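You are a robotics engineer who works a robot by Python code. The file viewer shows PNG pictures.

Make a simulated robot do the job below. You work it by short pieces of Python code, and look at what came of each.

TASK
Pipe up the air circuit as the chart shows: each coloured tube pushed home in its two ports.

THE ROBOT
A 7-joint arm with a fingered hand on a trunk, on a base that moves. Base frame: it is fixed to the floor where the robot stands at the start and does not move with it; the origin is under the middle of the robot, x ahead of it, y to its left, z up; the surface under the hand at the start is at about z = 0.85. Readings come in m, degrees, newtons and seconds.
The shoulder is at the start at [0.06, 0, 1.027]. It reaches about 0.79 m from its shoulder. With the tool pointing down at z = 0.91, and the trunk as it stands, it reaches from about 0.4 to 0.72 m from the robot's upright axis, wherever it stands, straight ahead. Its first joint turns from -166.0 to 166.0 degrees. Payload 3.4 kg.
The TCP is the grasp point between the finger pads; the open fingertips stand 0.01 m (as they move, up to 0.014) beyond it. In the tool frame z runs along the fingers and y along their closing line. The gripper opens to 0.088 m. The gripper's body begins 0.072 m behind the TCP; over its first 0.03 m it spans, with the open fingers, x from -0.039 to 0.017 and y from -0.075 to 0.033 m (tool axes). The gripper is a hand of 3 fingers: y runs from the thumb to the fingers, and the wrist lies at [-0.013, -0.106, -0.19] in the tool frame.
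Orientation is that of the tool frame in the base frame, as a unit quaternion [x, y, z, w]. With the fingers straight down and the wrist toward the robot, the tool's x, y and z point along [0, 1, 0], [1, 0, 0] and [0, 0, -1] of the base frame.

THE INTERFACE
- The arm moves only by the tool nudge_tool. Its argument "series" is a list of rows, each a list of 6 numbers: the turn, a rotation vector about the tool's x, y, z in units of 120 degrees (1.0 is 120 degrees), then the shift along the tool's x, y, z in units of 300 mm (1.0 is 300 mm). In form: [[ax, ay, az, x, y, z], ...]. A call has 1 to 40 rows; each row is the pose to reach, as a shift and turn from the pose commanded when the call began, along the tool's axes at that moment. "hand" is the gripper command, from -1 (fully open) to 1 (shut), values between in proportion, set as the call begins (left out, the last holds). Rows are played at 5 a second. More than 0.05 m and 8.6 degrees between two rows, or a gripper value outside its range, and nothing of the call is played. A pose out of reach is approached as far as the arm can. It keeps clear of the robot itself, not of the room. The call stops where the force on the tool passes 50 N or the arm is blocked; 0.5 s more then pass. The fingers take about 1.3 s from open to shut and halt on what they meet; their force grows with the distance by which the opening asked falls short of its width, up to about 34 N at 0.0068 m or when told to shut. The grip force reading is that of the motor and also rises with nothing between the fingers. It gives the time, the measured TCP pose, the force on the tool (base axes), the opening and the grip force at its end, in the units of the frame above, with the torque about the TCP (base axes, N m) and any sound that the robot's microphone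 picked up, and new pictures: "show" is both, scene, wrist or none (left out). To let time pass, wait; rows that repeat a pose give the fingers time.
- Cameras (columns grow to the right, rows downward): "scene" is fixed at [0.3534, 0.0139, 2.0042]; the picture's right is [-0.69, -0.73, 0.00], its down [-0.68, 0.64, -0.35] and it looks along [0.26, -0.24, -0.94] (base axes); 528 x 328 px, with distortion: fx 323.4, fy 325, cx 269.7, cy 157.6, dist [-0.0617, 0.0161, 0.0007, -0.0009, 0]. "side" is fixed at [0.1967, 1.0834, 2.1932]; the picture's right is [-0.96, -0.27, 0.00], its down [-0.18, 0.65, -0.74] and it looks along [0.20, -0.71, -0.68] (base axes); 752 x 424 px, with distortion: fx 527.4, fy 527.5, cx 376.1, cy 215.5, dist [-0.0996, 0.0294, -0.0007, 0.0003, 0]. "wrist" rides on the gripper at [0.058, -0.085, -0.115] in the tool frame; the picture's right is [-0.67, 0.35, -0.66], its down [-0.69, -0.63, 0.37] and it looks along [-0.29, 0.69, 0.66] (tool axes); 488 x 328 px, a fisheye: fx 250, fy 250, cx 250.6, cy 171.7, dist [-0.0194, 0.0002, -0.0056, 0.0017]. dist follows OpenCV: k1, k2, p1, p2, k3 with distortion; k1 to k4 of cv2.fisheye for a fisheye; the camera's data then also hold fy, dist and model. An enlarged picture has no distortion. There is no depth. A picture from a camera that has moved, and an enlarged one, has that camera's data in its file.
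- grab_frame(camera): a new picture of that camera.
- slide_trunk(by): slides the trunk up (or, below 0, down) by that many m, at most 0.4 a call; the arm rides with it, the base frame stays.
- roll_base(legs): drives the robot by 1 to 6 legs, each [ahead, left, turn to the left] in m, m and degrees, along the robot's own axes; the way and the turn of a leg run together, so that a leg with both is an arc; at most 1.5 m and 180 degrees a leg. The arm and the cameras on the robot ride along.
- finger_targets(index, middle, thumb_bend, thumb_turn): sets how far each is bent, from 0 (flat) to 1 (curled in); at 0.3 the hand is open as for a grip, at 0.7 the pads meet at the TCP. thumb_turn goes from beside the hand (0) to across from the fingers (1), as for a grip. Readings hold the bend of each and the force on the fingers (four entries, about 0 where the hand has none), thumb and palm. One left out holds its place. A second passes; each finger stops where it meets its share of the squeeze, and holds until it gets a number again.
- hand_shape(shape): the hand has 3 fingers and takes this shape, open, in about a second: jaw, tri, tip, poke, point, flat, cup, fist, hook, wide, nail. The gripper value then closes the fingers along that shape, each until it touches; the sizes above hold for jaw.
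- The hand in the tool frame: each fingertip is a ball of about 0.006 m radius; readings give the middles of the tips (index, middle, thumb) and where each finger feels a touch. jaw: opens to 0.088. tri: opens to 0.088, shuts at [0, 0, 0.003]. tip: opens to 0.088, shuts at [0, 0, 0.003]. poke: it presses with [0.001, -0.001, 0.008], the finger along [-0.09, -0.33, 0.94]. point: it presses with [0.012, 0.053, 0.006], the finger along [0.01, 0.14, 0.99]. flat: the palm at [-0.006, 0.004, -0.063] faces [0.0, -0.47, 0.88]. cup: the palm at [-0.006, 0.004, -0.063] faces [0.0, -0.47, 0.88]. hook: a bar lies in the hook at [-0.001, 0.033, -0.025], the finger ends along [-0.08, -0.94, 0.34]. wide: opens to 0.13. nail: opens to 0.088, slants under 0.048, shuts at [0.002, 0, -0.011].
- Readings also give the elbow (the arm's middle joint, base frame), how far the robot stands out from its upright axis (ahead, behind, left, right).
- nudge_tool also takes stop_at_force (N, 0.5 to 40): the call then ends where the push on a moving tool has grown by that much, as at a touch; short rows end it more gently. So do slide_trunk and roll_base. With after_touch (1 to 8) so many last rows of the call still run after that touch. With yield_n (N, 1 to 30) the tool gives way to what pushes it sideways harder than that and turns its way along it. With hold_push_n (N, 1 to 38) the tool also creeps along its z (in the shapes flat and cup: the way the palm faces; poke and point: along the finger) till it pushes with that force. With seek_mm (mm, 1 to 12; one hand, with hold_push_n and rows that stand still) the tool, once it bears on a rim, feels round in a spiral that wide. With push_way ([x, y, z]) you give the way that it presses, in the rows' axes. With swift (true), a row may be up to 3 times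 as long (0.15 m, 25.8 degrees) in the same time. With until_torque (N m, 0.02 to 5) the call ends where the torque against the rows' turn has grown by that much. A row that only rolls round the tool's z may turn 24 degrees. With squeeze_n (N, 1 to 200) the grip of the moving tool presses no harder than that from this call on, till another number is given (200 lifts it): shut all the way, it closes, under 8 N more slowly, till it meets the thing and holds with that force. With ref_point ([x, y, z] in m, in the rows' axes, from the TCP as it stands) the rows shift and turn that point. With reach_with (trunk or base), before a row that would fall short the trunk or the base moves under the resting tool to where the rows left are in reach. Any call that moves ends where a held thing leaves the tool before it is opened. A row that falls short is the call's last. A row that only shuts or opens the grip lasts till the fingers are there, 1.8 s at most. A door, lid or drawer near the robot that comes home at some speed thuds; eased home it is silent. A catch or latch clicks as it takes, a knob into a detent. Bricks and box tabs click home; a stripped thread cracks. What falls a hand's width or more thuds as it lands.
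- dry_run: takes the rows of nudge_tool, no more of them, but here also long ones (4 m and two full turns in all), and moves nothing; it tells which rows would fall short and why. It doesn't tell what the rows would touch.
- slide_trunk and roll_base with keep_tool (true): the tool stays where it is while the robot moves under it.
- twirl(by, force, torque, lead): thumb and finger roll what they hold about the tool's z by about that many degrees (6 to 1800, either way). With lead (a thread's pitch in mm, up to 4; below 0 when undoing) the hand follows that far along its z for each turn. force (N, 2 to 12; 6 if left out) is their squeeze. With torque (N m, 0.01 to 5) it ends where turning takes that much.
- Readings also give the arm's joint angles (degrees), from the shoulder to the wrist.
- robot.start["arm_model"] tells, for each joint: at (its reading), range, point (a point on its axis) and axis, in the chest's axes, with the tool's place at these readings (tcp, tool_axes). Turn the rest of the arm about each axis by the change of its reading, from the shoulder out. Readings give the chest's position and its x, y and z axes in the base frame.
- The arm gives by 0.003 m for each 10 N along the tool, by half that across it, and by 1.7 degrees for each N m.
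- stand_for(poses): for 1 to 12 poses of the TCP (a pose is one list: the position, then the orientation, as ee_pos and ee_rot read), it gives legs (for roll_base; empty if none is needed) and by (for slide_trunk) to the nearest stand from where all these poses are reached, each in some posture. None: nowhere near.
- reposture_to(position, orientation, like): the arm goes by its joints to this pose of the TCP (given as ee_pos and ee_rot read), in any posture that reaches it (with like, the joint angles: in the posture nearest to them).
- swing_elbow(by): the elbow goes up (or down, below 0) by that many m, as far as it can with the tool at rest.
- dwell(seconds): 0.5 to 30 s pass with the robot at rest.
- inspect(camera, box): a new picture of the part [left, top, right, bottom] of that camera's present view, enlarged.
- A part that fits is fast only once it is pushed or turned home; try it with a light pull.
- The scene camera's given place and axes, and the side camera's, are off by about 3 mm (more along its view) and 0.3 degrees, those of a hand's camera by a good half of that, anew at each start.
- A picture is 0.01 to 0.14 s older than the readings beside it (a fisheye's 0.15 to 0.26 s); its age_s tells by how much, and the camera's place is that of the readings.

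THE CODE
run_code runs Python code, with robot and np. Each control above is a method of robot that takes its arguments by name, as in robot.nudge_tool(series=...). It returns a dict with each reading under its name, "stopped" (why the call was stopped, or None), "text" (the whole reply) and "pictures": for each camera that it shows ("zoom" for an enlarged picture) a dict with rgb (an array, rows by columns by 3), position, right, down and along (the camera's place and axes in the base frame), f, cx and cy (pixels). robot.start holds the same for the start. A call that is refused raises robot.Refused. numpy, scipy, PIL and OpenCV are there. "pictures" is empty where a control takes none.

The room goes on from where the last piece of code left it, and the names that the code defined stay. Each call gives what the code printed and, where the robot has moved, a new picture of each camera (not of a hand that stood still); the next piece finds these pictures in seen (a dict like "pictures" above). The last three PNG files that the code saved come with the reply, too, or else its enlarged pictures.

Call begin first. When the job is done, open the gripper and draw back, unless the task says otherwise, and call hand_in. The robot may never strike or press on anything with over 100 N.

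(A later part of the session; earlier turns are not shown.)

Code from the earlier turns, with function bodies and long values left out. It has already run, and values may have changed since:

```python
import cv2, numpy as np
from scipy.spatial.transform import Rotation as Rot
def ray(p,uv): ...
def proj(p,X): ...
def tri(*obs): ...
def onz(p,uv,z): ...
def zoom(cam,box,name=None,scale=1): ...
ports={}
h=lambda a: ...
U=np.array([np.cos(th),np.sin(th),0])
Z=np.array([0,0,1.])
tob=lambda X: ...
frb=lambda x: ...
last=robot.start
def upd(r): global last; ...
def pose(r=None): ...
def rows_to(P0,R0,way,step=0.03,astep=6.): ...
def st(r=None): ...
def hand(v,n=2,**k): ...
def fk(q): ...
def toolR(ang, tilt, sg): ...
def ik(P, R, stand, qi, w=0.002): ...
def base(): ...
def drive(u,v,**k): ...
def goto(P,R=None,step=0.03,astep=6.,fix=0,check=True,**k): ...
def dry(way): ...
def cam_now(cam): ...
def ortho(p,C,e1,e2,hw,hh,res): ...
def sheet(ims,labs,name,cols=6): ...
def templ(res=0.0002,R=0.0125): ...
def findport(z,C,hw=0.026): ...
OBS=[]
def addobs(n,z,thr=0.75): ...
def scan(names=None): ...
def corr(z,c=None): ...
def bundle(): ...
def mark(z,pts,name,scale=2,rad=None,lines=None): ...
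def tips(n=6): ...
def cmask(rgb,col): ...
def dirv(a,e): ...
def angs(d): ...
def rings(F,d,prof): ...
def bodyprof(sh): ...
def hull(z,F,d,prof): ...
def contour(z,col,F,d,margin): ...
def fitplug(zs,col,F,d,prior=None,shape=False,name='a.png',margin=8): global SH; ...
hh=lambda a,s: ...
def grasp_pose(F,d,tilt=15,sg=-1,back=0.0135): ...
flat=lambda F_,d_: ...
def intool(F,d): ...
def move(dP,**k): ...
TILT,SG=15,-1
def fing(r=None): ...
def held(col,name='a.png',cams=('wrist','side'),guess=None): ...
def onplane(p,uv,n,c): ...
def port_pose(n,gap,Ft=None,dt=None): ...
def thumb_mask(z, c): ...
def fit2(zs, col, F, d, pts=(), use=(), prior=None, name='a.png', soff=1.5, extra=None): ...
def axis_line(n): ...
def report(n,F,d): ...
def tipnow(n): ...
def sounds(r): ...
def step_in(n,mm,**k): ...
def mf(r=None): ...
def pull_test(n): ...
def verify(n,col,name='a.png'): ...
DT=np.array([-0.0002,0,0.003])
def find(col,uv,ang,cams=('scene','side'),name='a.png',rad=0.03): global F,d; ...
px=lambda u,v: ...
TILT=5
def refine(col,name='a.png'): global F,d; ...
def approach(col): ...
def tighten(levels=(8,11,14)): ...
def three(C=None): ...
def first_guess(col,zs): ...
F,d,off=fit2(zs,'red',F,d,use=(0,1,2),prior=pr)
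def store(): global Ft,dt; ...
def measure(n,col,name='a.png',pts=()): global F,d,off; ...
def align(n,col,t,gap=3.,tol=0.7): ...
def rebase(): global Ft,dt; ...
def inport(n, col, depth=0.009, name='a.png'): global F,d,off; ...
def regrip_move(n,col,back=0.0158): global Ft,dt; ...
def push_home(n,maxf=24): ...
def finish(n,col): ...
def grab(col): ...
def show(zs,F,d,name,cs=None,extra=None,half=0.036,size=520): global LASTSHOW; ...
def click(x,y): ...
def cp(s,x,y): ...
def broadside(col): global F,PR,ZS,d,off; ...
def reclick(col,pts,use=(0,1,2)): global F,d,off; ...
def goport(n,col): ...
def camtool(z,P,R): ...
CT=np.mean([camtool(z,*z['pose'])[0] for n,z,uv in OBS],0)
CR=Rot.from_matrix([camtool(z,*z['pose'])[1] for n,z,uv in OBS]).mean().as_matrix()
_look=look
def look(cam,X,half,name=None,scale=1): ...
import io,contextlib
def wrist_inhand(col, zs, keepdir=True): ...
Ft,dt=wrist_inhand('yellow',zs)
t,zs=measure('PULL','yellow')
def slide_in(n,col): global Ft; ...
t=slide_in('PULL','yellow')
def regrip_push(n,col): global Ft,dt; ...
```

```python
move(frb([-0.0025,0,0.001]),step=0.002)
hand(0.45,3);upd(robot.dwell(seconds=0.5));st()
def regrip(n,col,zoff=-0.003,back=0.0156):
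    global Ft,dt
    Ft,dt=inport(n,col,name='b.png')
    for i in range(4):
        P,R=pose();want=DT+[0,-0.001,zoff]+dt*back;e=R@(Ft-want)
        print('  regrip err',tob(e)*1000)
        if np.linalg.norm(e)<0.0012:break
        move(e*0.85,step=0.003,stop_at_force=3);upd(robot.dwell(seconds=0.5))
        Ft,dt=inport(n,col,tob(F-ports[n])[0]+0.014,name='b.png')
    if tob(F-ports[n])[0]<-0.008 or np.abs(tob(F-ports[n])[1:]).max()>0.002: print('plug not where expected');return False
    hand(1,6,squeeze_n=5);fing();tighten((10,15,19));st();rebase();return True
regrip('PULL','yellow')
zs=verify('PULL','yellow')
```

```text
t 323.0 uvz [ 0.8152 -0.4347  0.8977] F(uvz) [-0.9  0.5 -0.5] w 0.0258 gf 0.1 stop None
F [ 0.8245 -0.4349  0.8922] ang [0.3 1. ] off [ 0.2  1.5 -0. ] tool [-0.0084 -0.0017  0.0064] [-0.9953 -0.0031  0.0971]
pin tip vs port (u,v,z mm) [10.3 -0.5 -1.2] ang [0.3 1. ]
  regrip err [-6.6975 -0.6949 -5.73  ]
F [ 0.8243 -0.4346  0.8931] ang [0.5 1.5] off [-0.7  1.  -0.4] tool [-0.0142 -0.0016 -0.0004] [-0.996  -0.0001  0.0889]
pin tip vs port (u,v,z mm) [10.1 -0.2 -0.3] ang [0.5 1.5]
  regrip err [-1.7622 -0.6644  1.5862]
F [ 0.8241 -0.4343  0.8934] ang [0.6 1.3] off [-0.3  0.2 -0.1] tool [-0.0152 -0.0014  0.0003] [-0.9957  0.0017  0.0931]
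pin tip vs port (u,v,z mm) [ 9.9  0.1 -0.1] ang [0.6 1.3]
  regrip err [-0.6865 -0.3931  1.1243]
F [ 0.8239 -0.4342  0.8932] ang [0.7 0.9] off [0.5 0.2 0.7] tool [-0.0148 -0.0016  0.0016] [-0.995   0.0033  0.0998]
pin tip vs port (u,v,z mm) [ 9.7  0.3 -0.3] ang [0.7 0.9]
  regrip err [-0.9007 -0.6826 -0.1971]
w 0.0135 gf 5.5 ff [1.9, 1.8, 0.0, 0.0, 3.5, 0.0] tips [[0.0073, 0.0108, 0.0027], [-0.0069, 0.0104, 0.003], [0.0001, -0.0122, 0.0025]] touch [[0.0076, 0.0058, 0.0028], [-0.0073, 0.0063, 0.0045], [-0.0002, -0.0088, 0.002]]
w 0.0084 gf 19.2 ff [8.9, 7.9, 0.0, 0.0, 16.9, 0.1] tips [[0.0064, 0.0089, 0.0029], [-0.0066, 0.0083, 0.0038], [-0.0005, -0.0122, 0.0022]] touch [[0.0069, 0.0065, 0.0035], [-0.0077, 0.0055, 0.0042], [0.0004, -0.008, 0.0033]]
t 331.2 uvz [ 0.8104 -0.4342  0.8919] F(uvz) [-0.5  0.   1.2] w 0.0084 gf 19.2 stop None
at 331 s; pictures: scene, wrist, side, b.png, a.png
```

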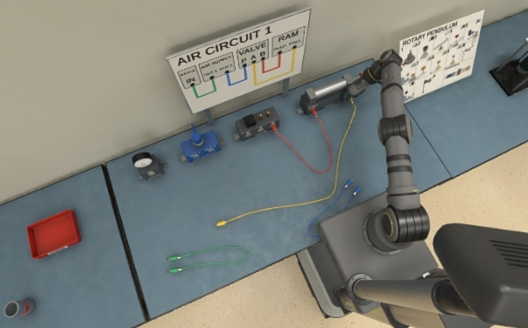

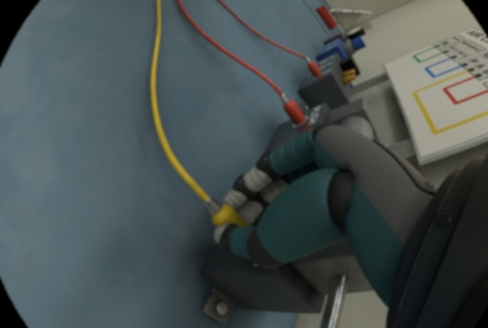

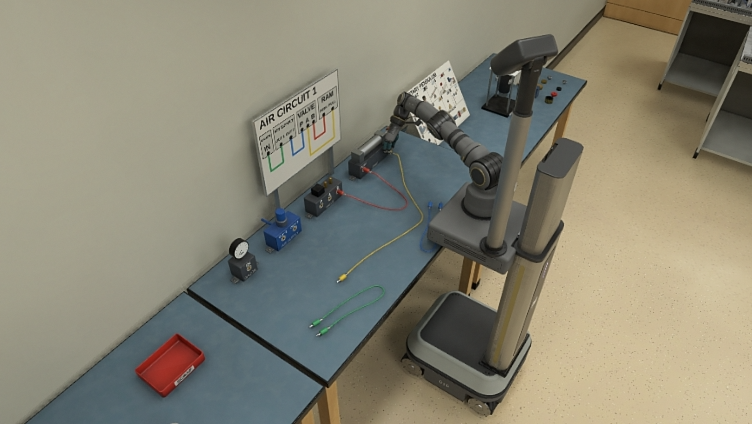

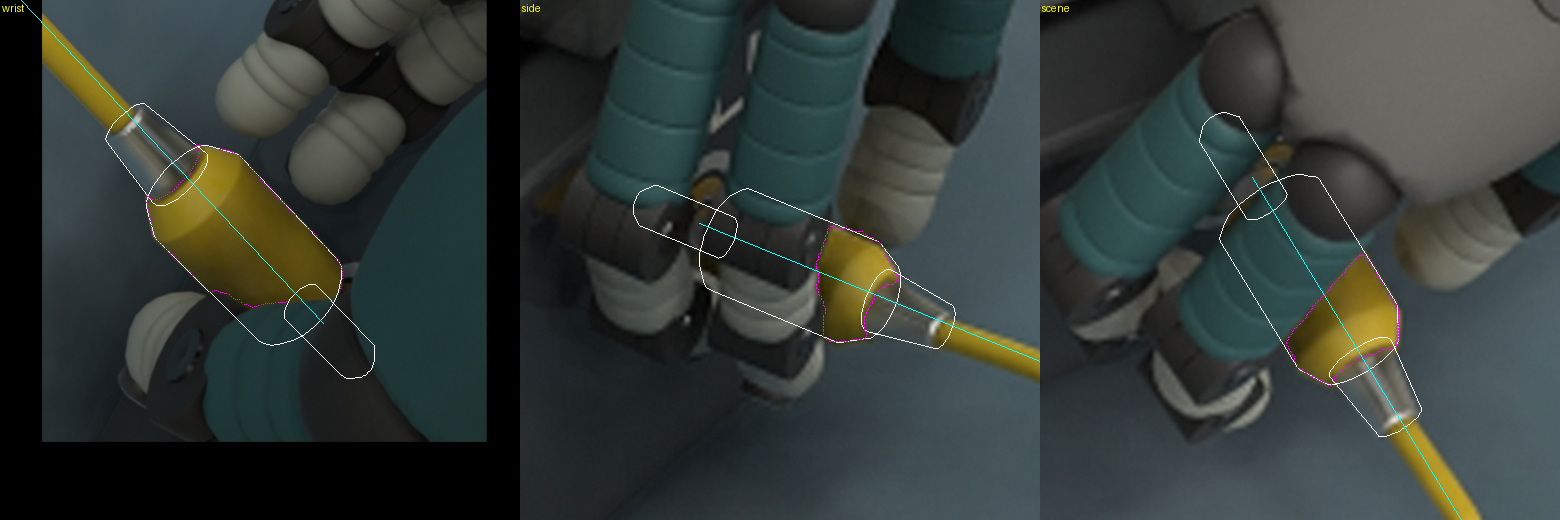

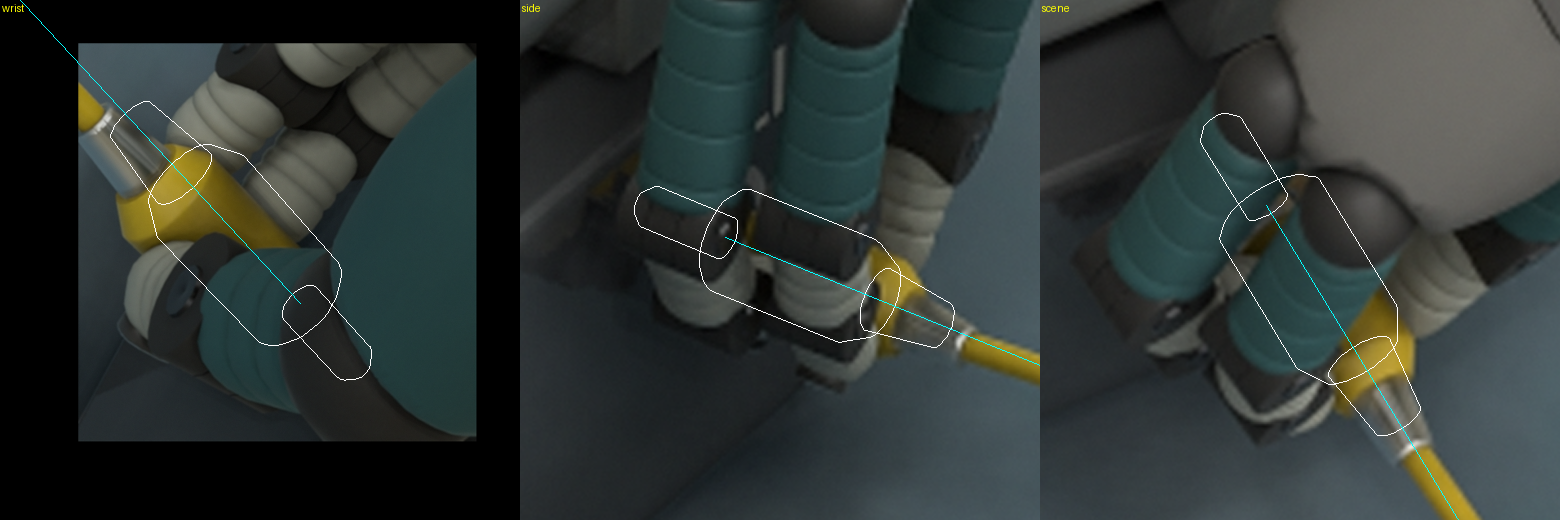

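```python
def push_home(n,maxf=24):
    for i in range(12):
        r=step_in(n,1.8,stop_at_force=14)
        if 'snap' in r['text'] or 'click' in r['text']:
            step_in(n,1.0,stop_at_force=10);return True
        if r['stopped'] or mf()[0]<-maxf or r['grip_force']<8 or tipnow(n)[0]>17.5 or abs(mf()[2])>4.5: break
    return False
ok=push_home('PULL');print(ok);fing();zs=verify('PULL','yellow')
```

```text
[10.1  0.1 -0.2] F [-2.3  0.9  1.2] w 0.0083 gf 19.0 ff [ 9.4  8.2 16.5] None
[9.3 0.9 3.5] F [-8.   3.2  0.7] w 0.0081 gf 18.3 ff [ 9.8  8.9 15.6] None
[11.5  0.5  2.1] F [-11.1   2.7   1.1] w 0.0079 gf 19.3 ff [10.2  8.5 16.5] None
[11.9  0.7  2.4] F [-11.1   1.1   0.8] w 0.0079 gf 19.5 ff [10.1  7.7 16.7] None
[13.6  0.5  2.5] F [-10.    1.7   1.4] w 0.0069 gf 19.0 ff [ 9.   8.7 16.4] None
  >> ['heard: snap']
[15.4  1.   1.4] F [-10.9   2.1   2. ] w 0.0068 gf 19.1 ff [ 9.2  9.  16.9] None
True
w 0.0068 gf 19.1 ff [9.2, 9.0, 0.0, 0.0, 16.9, 0.1] tips [[0.0087, 0.0107, 0.0042], [-0.0064, 0.0097, 0.0024], [0.0018, -0.0109, 0.0023]] touch [[0.0083, 0.0068, 0.0039], [-0.0064, 0.0076, 0.0048], [0.0027, -0.008, 0.0034]]
at 337 s; pictures: scene, wrist, side, a.png
```

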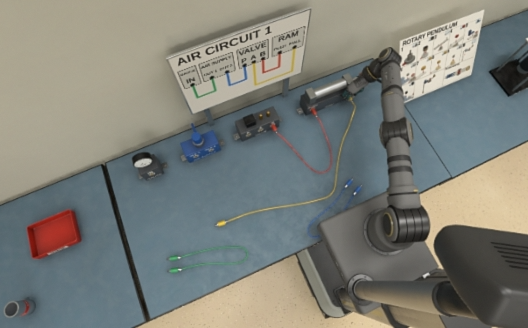

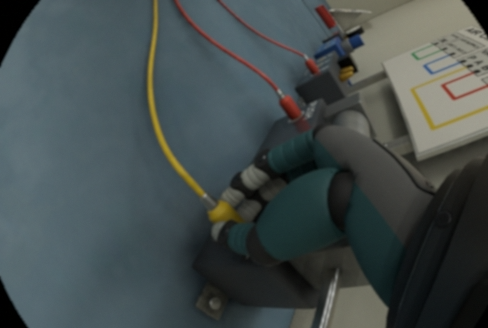

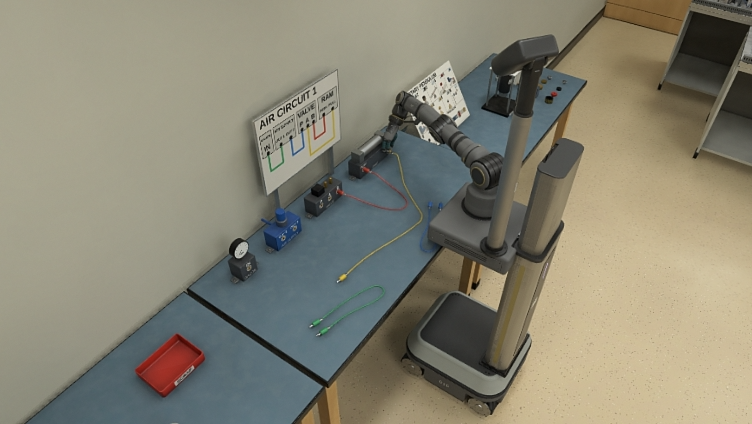

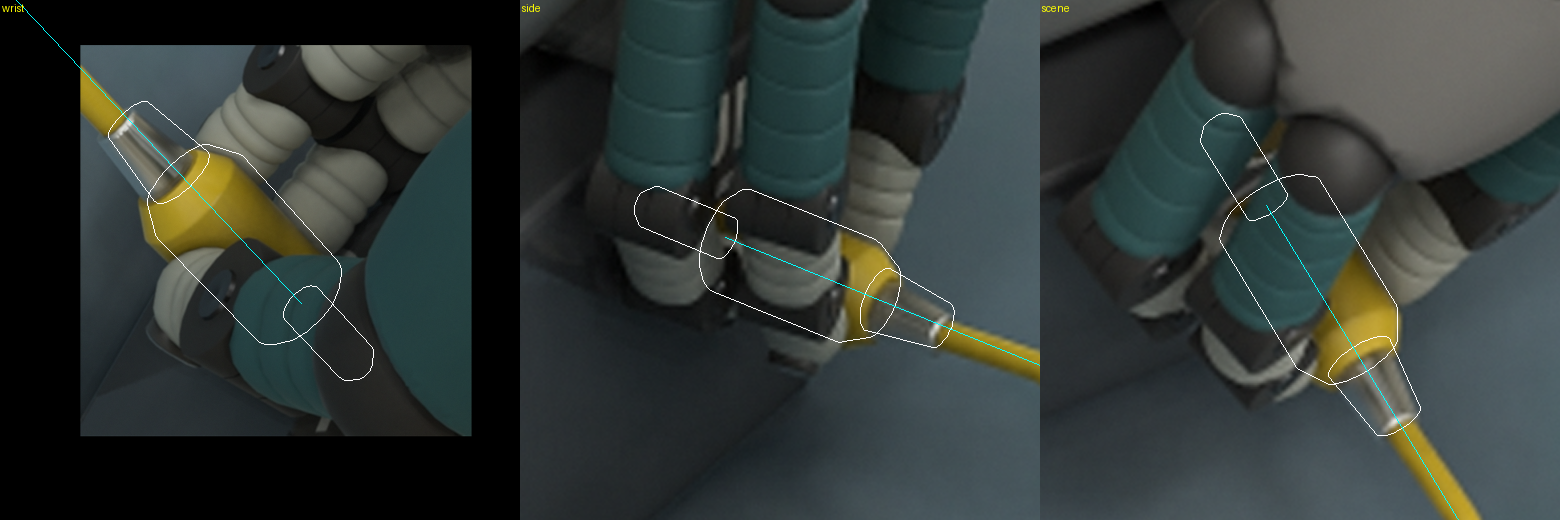

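```python
step_in('PULL',1.5,stop_at_force=8)
zs=finish('PULL','yellow')
goto(frb([0.70,-0.40,1.0]),toolR(0,TILT,SG),step=0.02);upd(robot.dwell(seconds=0.5))
def check(n,col,name='a.png'):
    zs=[corr(look(c,ports[n]-U*0.012,10)) for c in('side','scene')]
    with contextlib.redirect_stdout(io.StringIO()):
        F1,d1,_=fit2(zs,col,ports[n],U,use=(0,1),prior=lambda F_,d_:np.r_[tob(d_)[1:]*57*0.5],name=None)
    show(zs,ports[n],U,name);print(n,'body front vs face (mm)',(tob(F1-ports[n])*1000).round(1),angs(d1).round(1))
check('PULL','yellow','b.png');check('PUSH','red',None or 'c.png')
```

```text
[15.7  1.2  1.4] F [-15.3   1.9   2.5] w 0.0083 gf 19.0 ff [10.1  9.2 17.3] None
[15.1  1.1  1.6] F [-9.7  1.8  2.3] w 0.0083 gf 18.5 ff [10.5  8.3 17.1] None
[13.6  1.9  1.8] F [-1.9 -0.6  2.4] w 0.0084 gf 18.7 ff [ 9.6  7.9 18.4] None
[13.1  1.7  1.9] F [ 0.6 -0.2  2.7] w 0.0084 gf 18.8 ff [ 9.5  8.2 18.2] None
[13.5  1.5  2.6] F [2.4 0.  2.8] w 0.0087 gf 19.4 ff [ 9.2  8.5 18.1] None
[13.1  1.7  2.5] F [ 4.4 -0.1  2.8] w 0.0081 gf 19.0 ff [ 8.5  7.6 17.1] None
[13.3  1.8  2.7] F [ 2.7 -0.7  1.3] w 0.0082 gf 19.4 ff [ 8.   7.4 17. ] None
t 345.9 uvz [ 0.812  -0.4329  0.8927] F(uvz) [-0.1 -0.   0.3] w 0.0249 gf 0.1 stop None
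t 350.9 uvz [ 0.768  -0.4342  0.955 ] F(uvz) [ 0.1 -0.4  0.1] w 0.0275 gf 0.0 stop None
PULL body front vs face (mm) [ 0.6 -0.5 -0.4] [0.3 0.7]
PUSH body front vs face (mm) [ 0.1 -0.4 -0.2] [0.8 0.4]
at 353 s; pictures: scene, wrist, side, a.png, b.png, c.png
```

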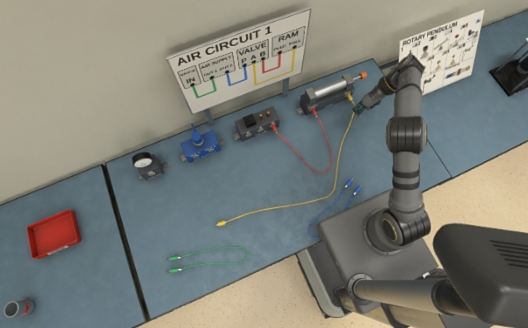

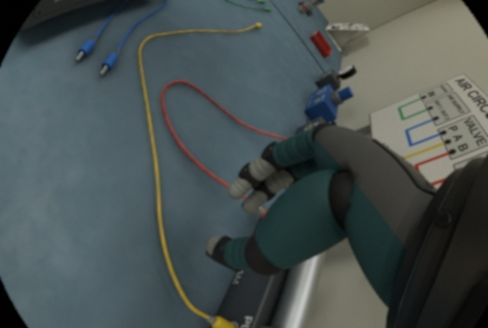

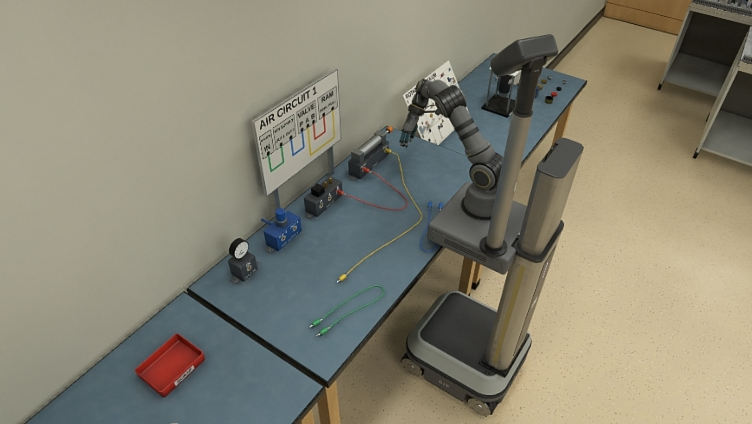

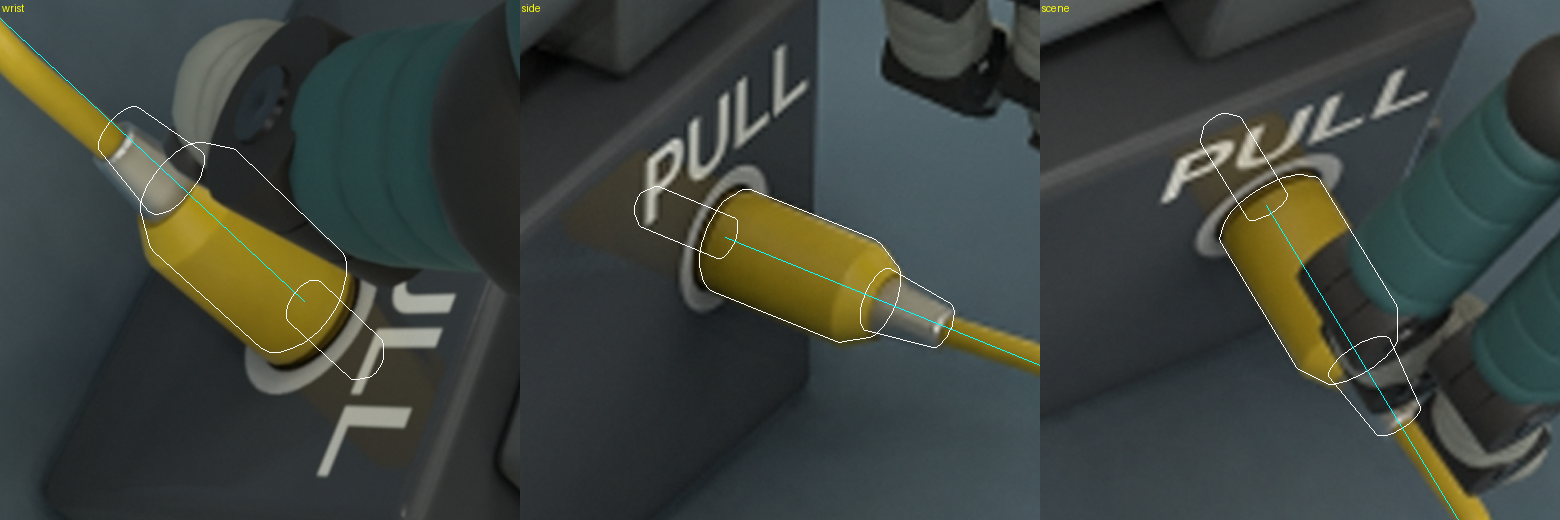

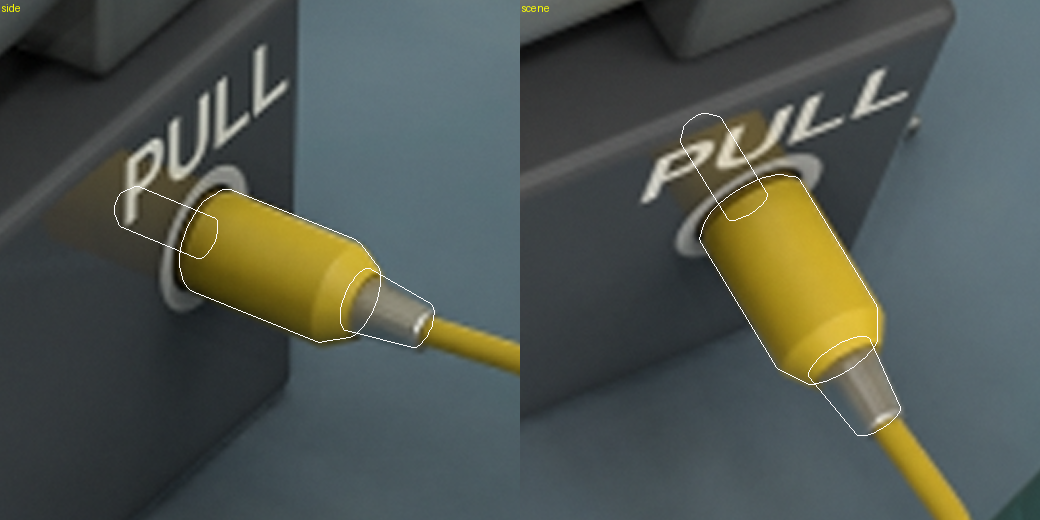

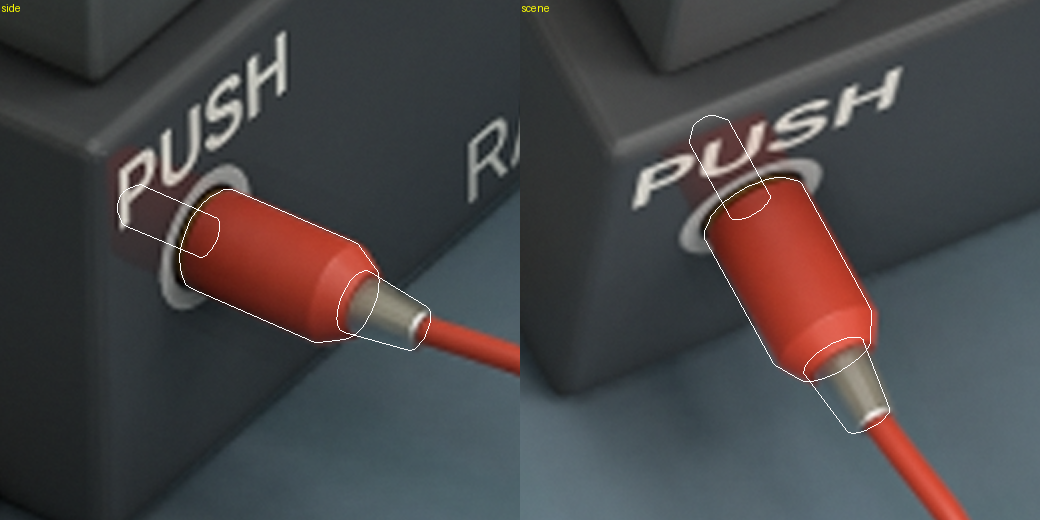

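```python
drive(0.2,-0.2);drive(0.2,-0.03)
find('yellow',px(221,223),83,name='c.png')
Pg,Rg=grasp_pose(F,d,TILT,SG)
print(dry([(Pg+Z*0.1,Rg),(Pg,Rg)]))
goto(Pg+Z*0.1,Rg,step=0.025,astep=5)
approach('yellow')
```

```text
base [ 0.1975 -0.203  -0.11  ] None
base [ 0.2025 -0.0264 -0.21  ] None
yellow at [0.5675 0.2223 0.8605] ang [83.8 -0. ]
every row is in reach
fingertips at the last pose, as now bent (base frame): [[0.582, 0.012, 0.86], [0.588, 0.025, 0.862], [0.622, 0.001, 0.861]]
plug [0.5686 0.2229 0.8601] [83.9 -0. ] err tool mm [ 2.9 -0.5 31. ] rot [0.1 0.2 0.1]
plug [0.5672 0.223  0.86  ] [83.1 -0. ] err tool mm [0.1 0.3 5. ] rot [ 0.1  0.2 -0.7]
t 365.9 uvz [0.5658 0.2088 0.8679] F(uvz) [-0.6 -0.7  0.4] w 0.0276 gf 0.0 stop None
[-38.4, 50.8, -13.4, 85.9, -146.3, -78.5, 13.9]
at 366 s; pictures: scene, wrist, side, c.png, a.png
```

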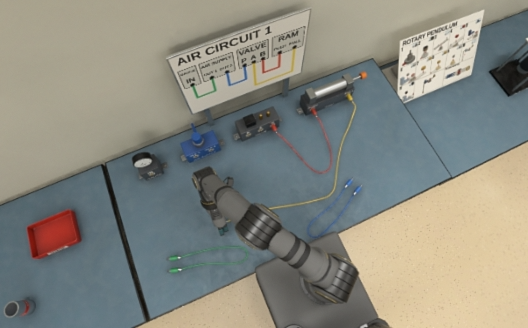

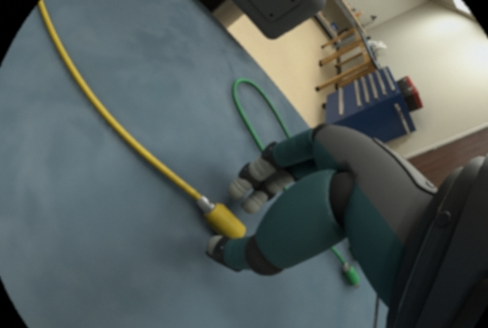

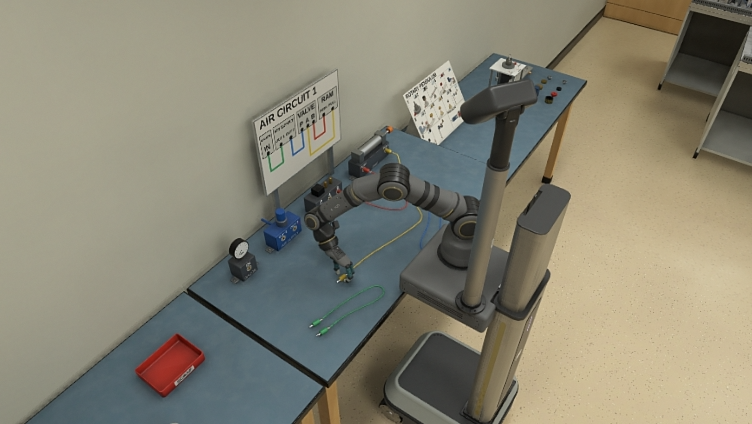

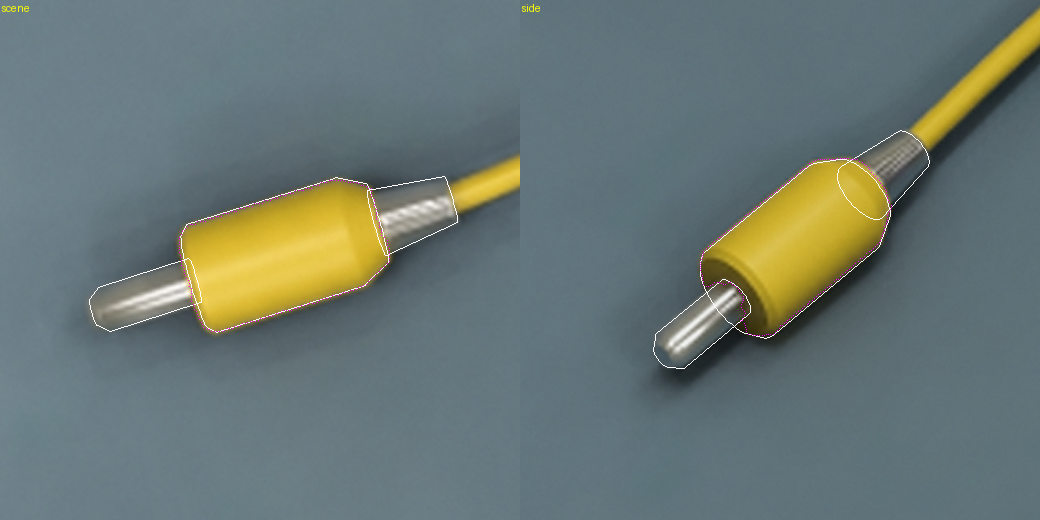

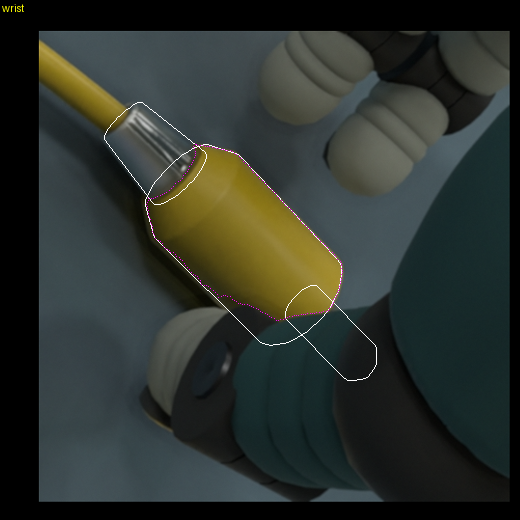

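```python
move(-d*0.0008)
grab('yellow')
```

```text
t 370.2 uvz [0.5669 0.2102 0.8611] F(uvz) [ 0.7 -0.5  5.6] w 0.0234 gf 0.1 stop None
[5.1, 0.0, 0.1, 0.0, 0.0, 0.0]
plug [0.5673 0.2238 0.8601] [83.6 -0. ] err tool mm [ 0.2  1.1 -2. ] rot [ 0.   0.  -0.2]
t 372.4 uvz [0.5663 0.2096 0.8615] F(uvz) [-2.2  0.2  4. ] w 0.0068 gf 4.9 stop None
t 374.8 uvz [0.567  0.2096 0.8727] F(uvz) [-0.7  1.   0.7] w 0.0075 gf 4.5 stop None
w 0.0075 gf 4.5 ff [3.7, 2.9, 0.0, 0.0, 6.5, 0.0] tips [[0.0064, 0.0103, 0.0042], [-0.0084, 0.0102, 0.0031], [-0.0002, -0.0132, 0.0028]] touch [[0.0074, 0.0058, 0.0039], [-0.0075, 0.0062, 0.0047], [-0.0002, -0.0096, 0.0035]]
at 375 s; pictures: scene, wrist, side, b.png, a.png
```

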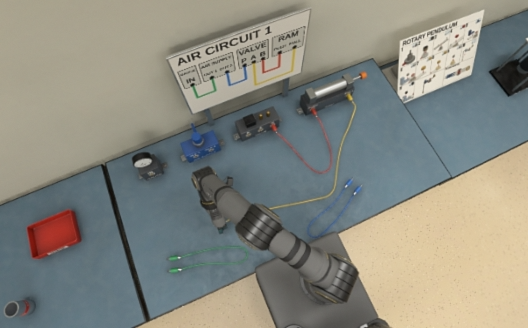

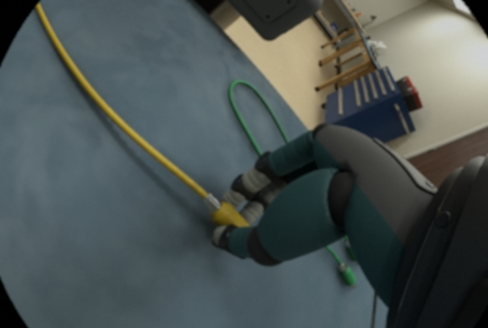

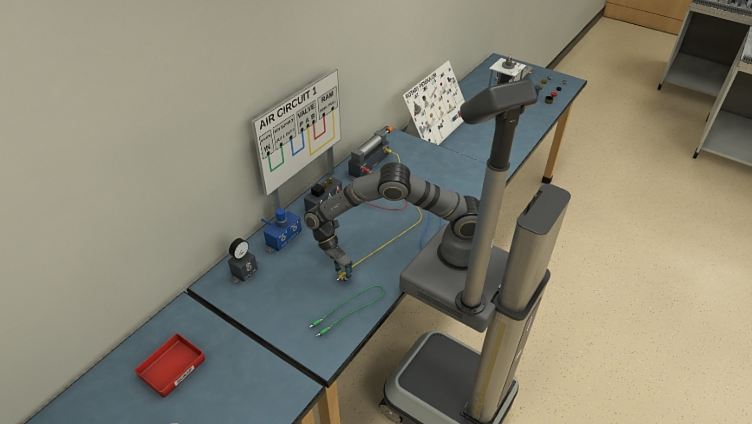

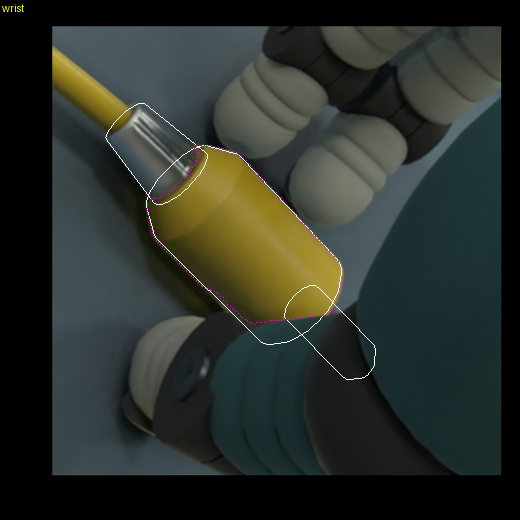

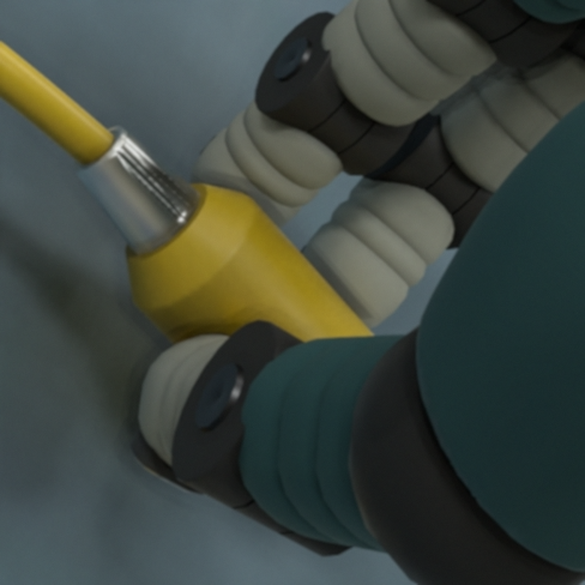

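```python
tighten((8,11))
move(Z*0.035,step=0.01)
goto(frb([0.67,0.12,0.91]),toolR(55,TILT,SG),step=0.015,astep=4)
drive(0.225,-0.11,keep_tool=True)
goto(frb([0.735,-0.01,0.90]),toolR(42,TILT,SG),step=0.012,astep=4);upd(robot.dwell(seconds=0.7));st();fing();print(last['joint angles'])
broadside('yellow')
```

```text
w 0.0053 gf 10.7 ff [6.2, 5.7, 0.0, 0.0, 12.0, 0.0] tips [[0.0076, 0.0101, 0.0035], [-0.0072, 0.0093, 0.0044], [-0.0005, -0.0122, 0.0036]] touch [[0.0079, 0.0076, 0.0036], [-0.0072, 0.0065, 0.0048], [0.0002, -0.0075, 0.0028]]
base [ 0.2252 -0.108  -0.51  ] None
t 387.1 uvz [ 0.7353 -0.0112  0.8996] F(uvz) [0.8 0.2 0. ] w 0.0057 gf 10.6 stop None
w 0.0057 gf 10.6 ff [6.4, 5.9, 0.0, 0.1, 12.6, 0.0] tips [[0.0086, 0.01, 0.0038], [-0.0072, 0.0093, 0.0044], [0.0003, -0.0118, 0.0029]] touch [[0.0081, 0.0061, 0.0037], [-0.007, 0.0061, 0.0052], [0.0002, -0.0076, 0.0033]]
[-15.3, 59.1, -22.9, 65.9, -131.9, -87.7, 28.9]
F [ 0.7451 -0.0034  0.8968] ang [40.3 -3.4] off [-0.8 -0.6  0.1] tool [-0.0131 -0.0008  0.004 ] [-0.9887 -0.0327  0.1462]
at 387 s; pictures: scene, wrist, side, b.png
```

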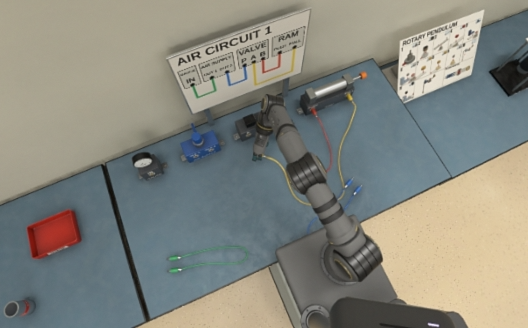

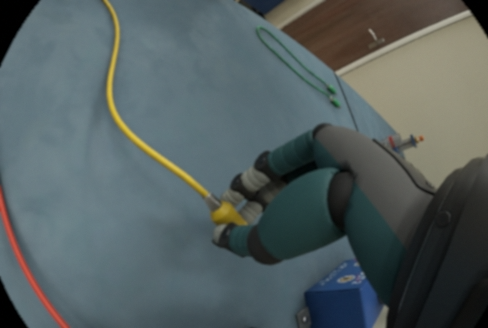

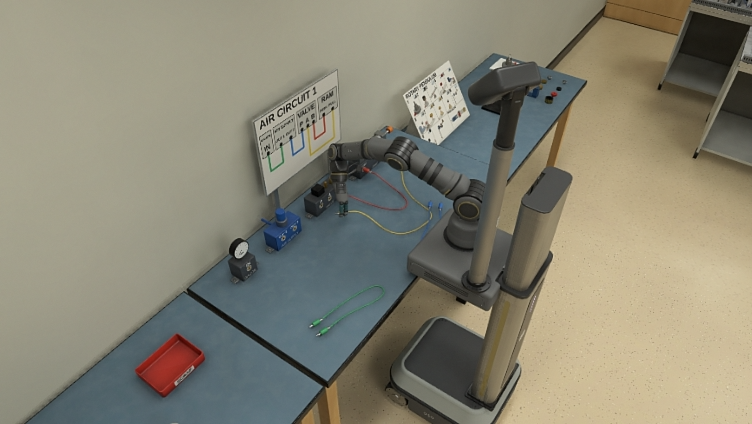

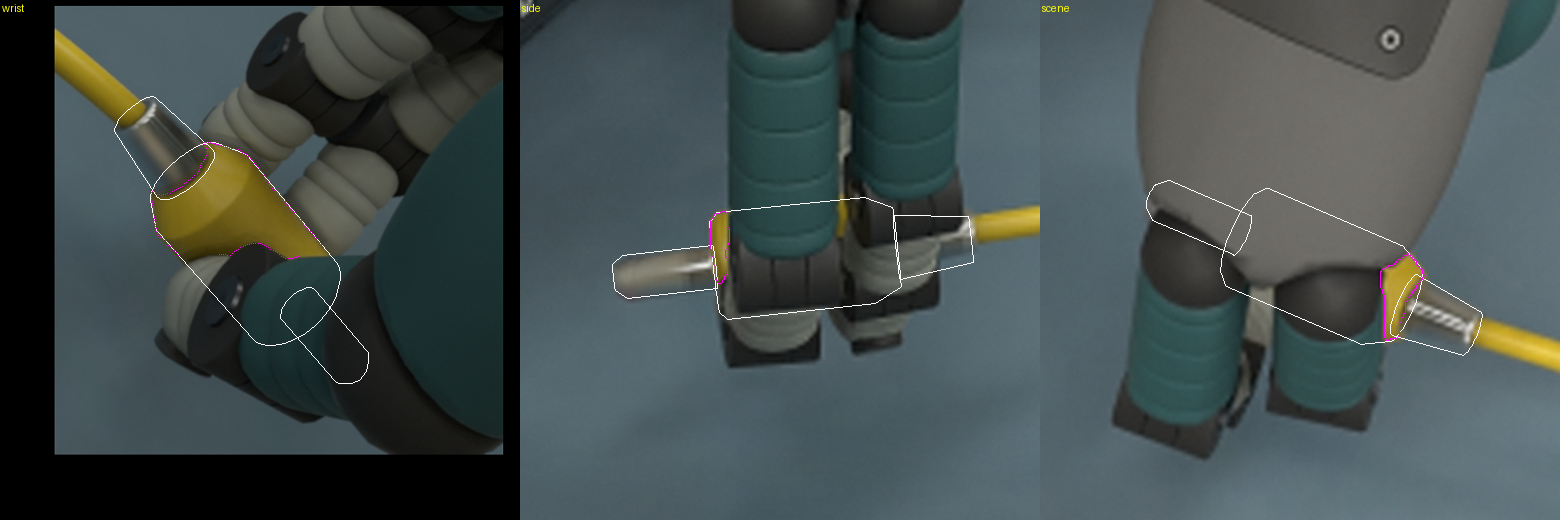

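```python
reclick('yellow',[(14,613,277),(-35.5,973,231),(-35.5,1477,331),(-35.5,134,113)],use=(0,))
t,zs=goport('A','yellow')
```

```text
F [ 0.745  -0.0037  0.8972] ang [40.9 -4.2] off [-0.7 -0.7  0.4] tool [-0.0128 -0.0008  0.004 ] [-0.987  -0.0226  0.1589]
F [ 0.806  -0.0542  0.896 ] ang [-0.3 -0.2] off [-0.2  0.3  0.7] tool [-0.0129 -0.001   0.0039] [-0.9866 -0.0237  0.1614]
pin tip vs port (u,v,z mm) [-7.3 -0.6  2.3] ang [-0.3 -0.2]
t 392.4 uvz [ 0.7928 -0.0537  0.8972] F(uvz) [-0.6 -0.   0. ] w 0.0057 gf 11.4 stop None
w 0.0057 gf 11.4 ff [6.4, 6.0, 0.1, 0.0, 12.5, 0.0] tips [[0.0086, 0.01, 0.0038], [-0.0072, 0.0093, 0.0044], [0.0003, -0.0118, 0.0029]] touch [[0.0081, 0.0059, 0.0044], [-0.0071, 0.0056, 0.0047], [0.0, -0.0084, 0.0033]]
[-10.8, 55.1, -25.5, 75.3, -113.7, -68.3, 45.7]
at 392 s; pictures: scene, wrist, side, b.png, a.png
```

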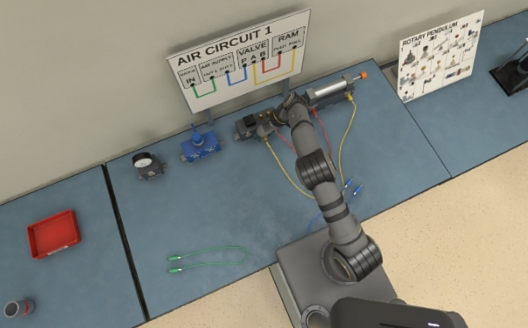

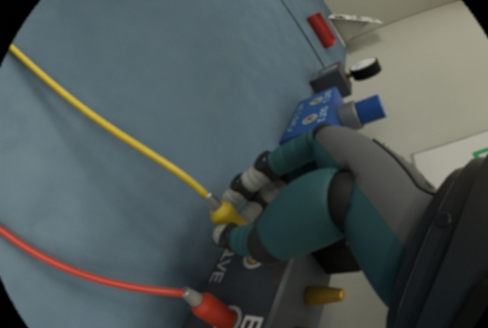

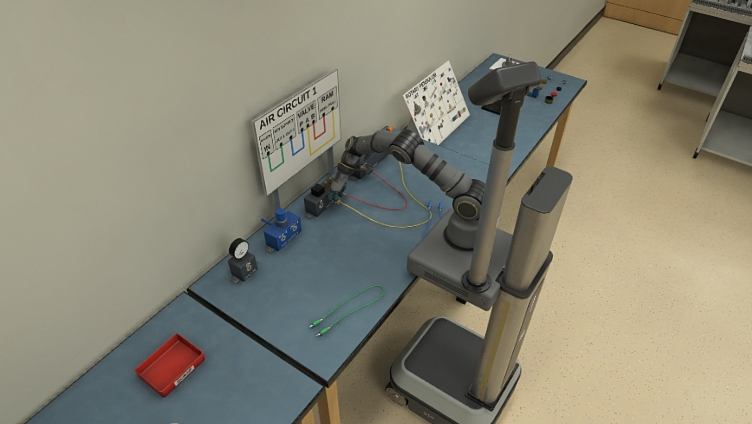

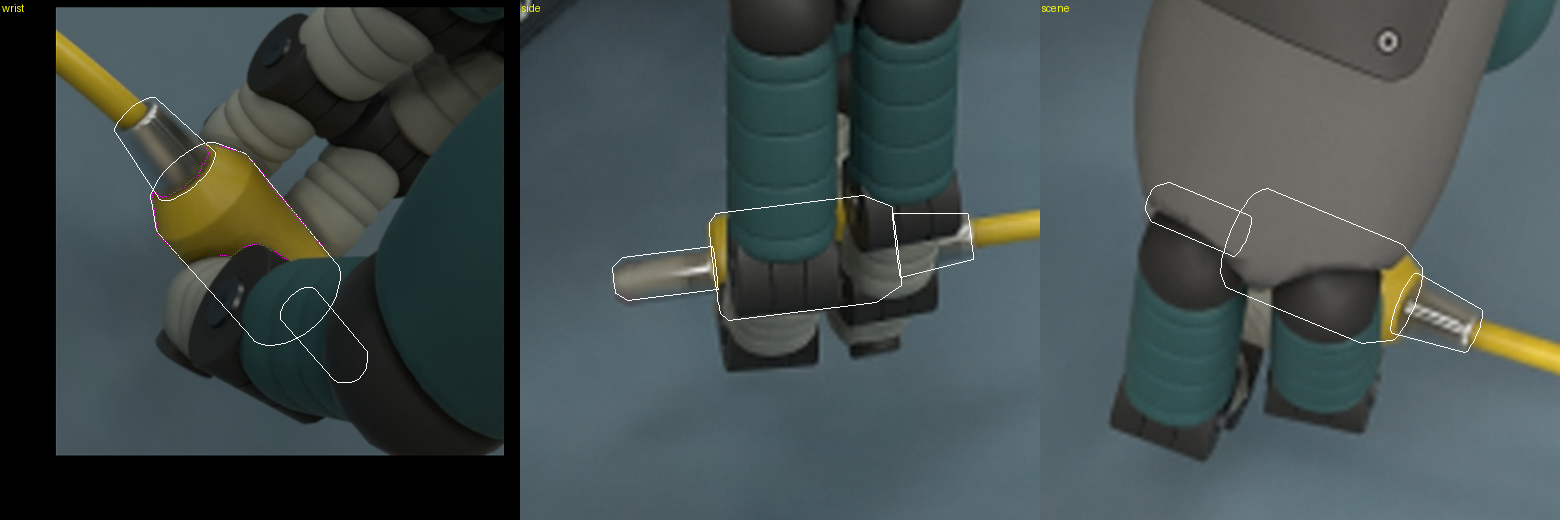

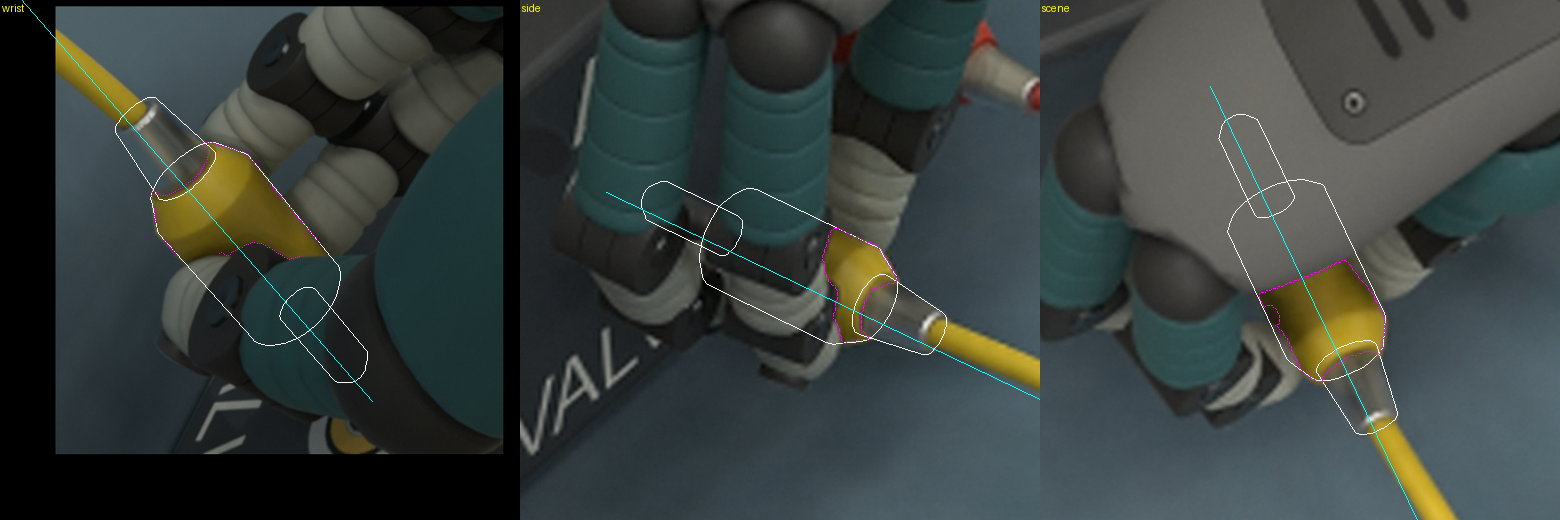

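```python
t=align('A','yellow',t)
if np.hypot(t[1],t[2])<1: t=slide_in('A','yellow')
```

```text
F [ 0.807  -0.0541  0.8933] ang [-0.3 -0.3] off [-1.  -0.6  0.5] tool [-0.0129 -0.0011  0.0038] [-0.9865 -0.0235  0.1622]
pin tip vs port (u,v,z mm) [-6.3 -0.4 -0.5] ang [-0.3 -0.3]
F [ 0.8098 -0.0531  0.8934] ang [-0.3 -0.2] off [-0.4  0.4  0.5] tool [-0.0129 -0.001   0.0039] [-0.9866 -0.024   0.1613]
pin tip vs port (u,v,z mm) [-3.4  0.6 -0.3] ang [-0.3 -0.2]
[ 0.2  1.6 -1. ] F [0.5 0.1 0.3] w 0.0049 gf 10.7 ff [ 6.4  5.8 12.4] None
[ 2.2  0.5 -0.4] F [-0.9 -1.1  0. ] w 0.0049 gf 10.9 ff [ 6.5  5.2 12.6] None
[4.7 1.5 0.4] F [-2.7 -0.9  0. ] w 0.007 gf 11.1 ff [ 6.5  6.1 13.4] None
[6.4 0.3 0.1] F [-5.7 -0.7 -0.1] w 0.0071 gf 11.3 ff [ 6.6  5.6 13.1] None
[ 8.3  2.1 -0.4] F [-5.  -1.2 -0. ] w 0.0071 gf 11.4 ff [ 6.1  5.8 13.5] None
[ 9.7  0.2 -1.3] F [-6.  -1.5 -0.2] w 0.0044 gf 10.6 ff [ 5.9  5.3 13.3] None
[ 9.3  1.  -0.5] F [-8.8 -0.8  0.1] w 0.0044 gf 10.8 ff [ 5.9  5.7 13.4] None
F [ 0.8221 -0.0539  0.8935] ang [-0.4 -0.5] off [-0.1 -0.4  1. ] tool [-0.0118 -0.0009  0.0041] [-0.9859 -0.0307  0.1647]
pin tip vs port (u,v,z mm) [ 8.9 -0.2 -0.4] ang [-0.4 -0.5]
w 0.0052 gf 11.1 ff [6.7, 5.7, 0.0, 0.0, 14.3, 0.0] tips [[0.0081, 0.0099, 0.0045], [-0.0072, 0.0101, 0.004], [-0.0001, -0.0126, 0.003]] touch [[0.0091, 0.0072, 0.0041], [-0.0048, 0.0057, 0.0044], [-0.0004, -0.0083, 0.0027]]
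at 404 s; pictures: scene, wrist, side, a.png
```

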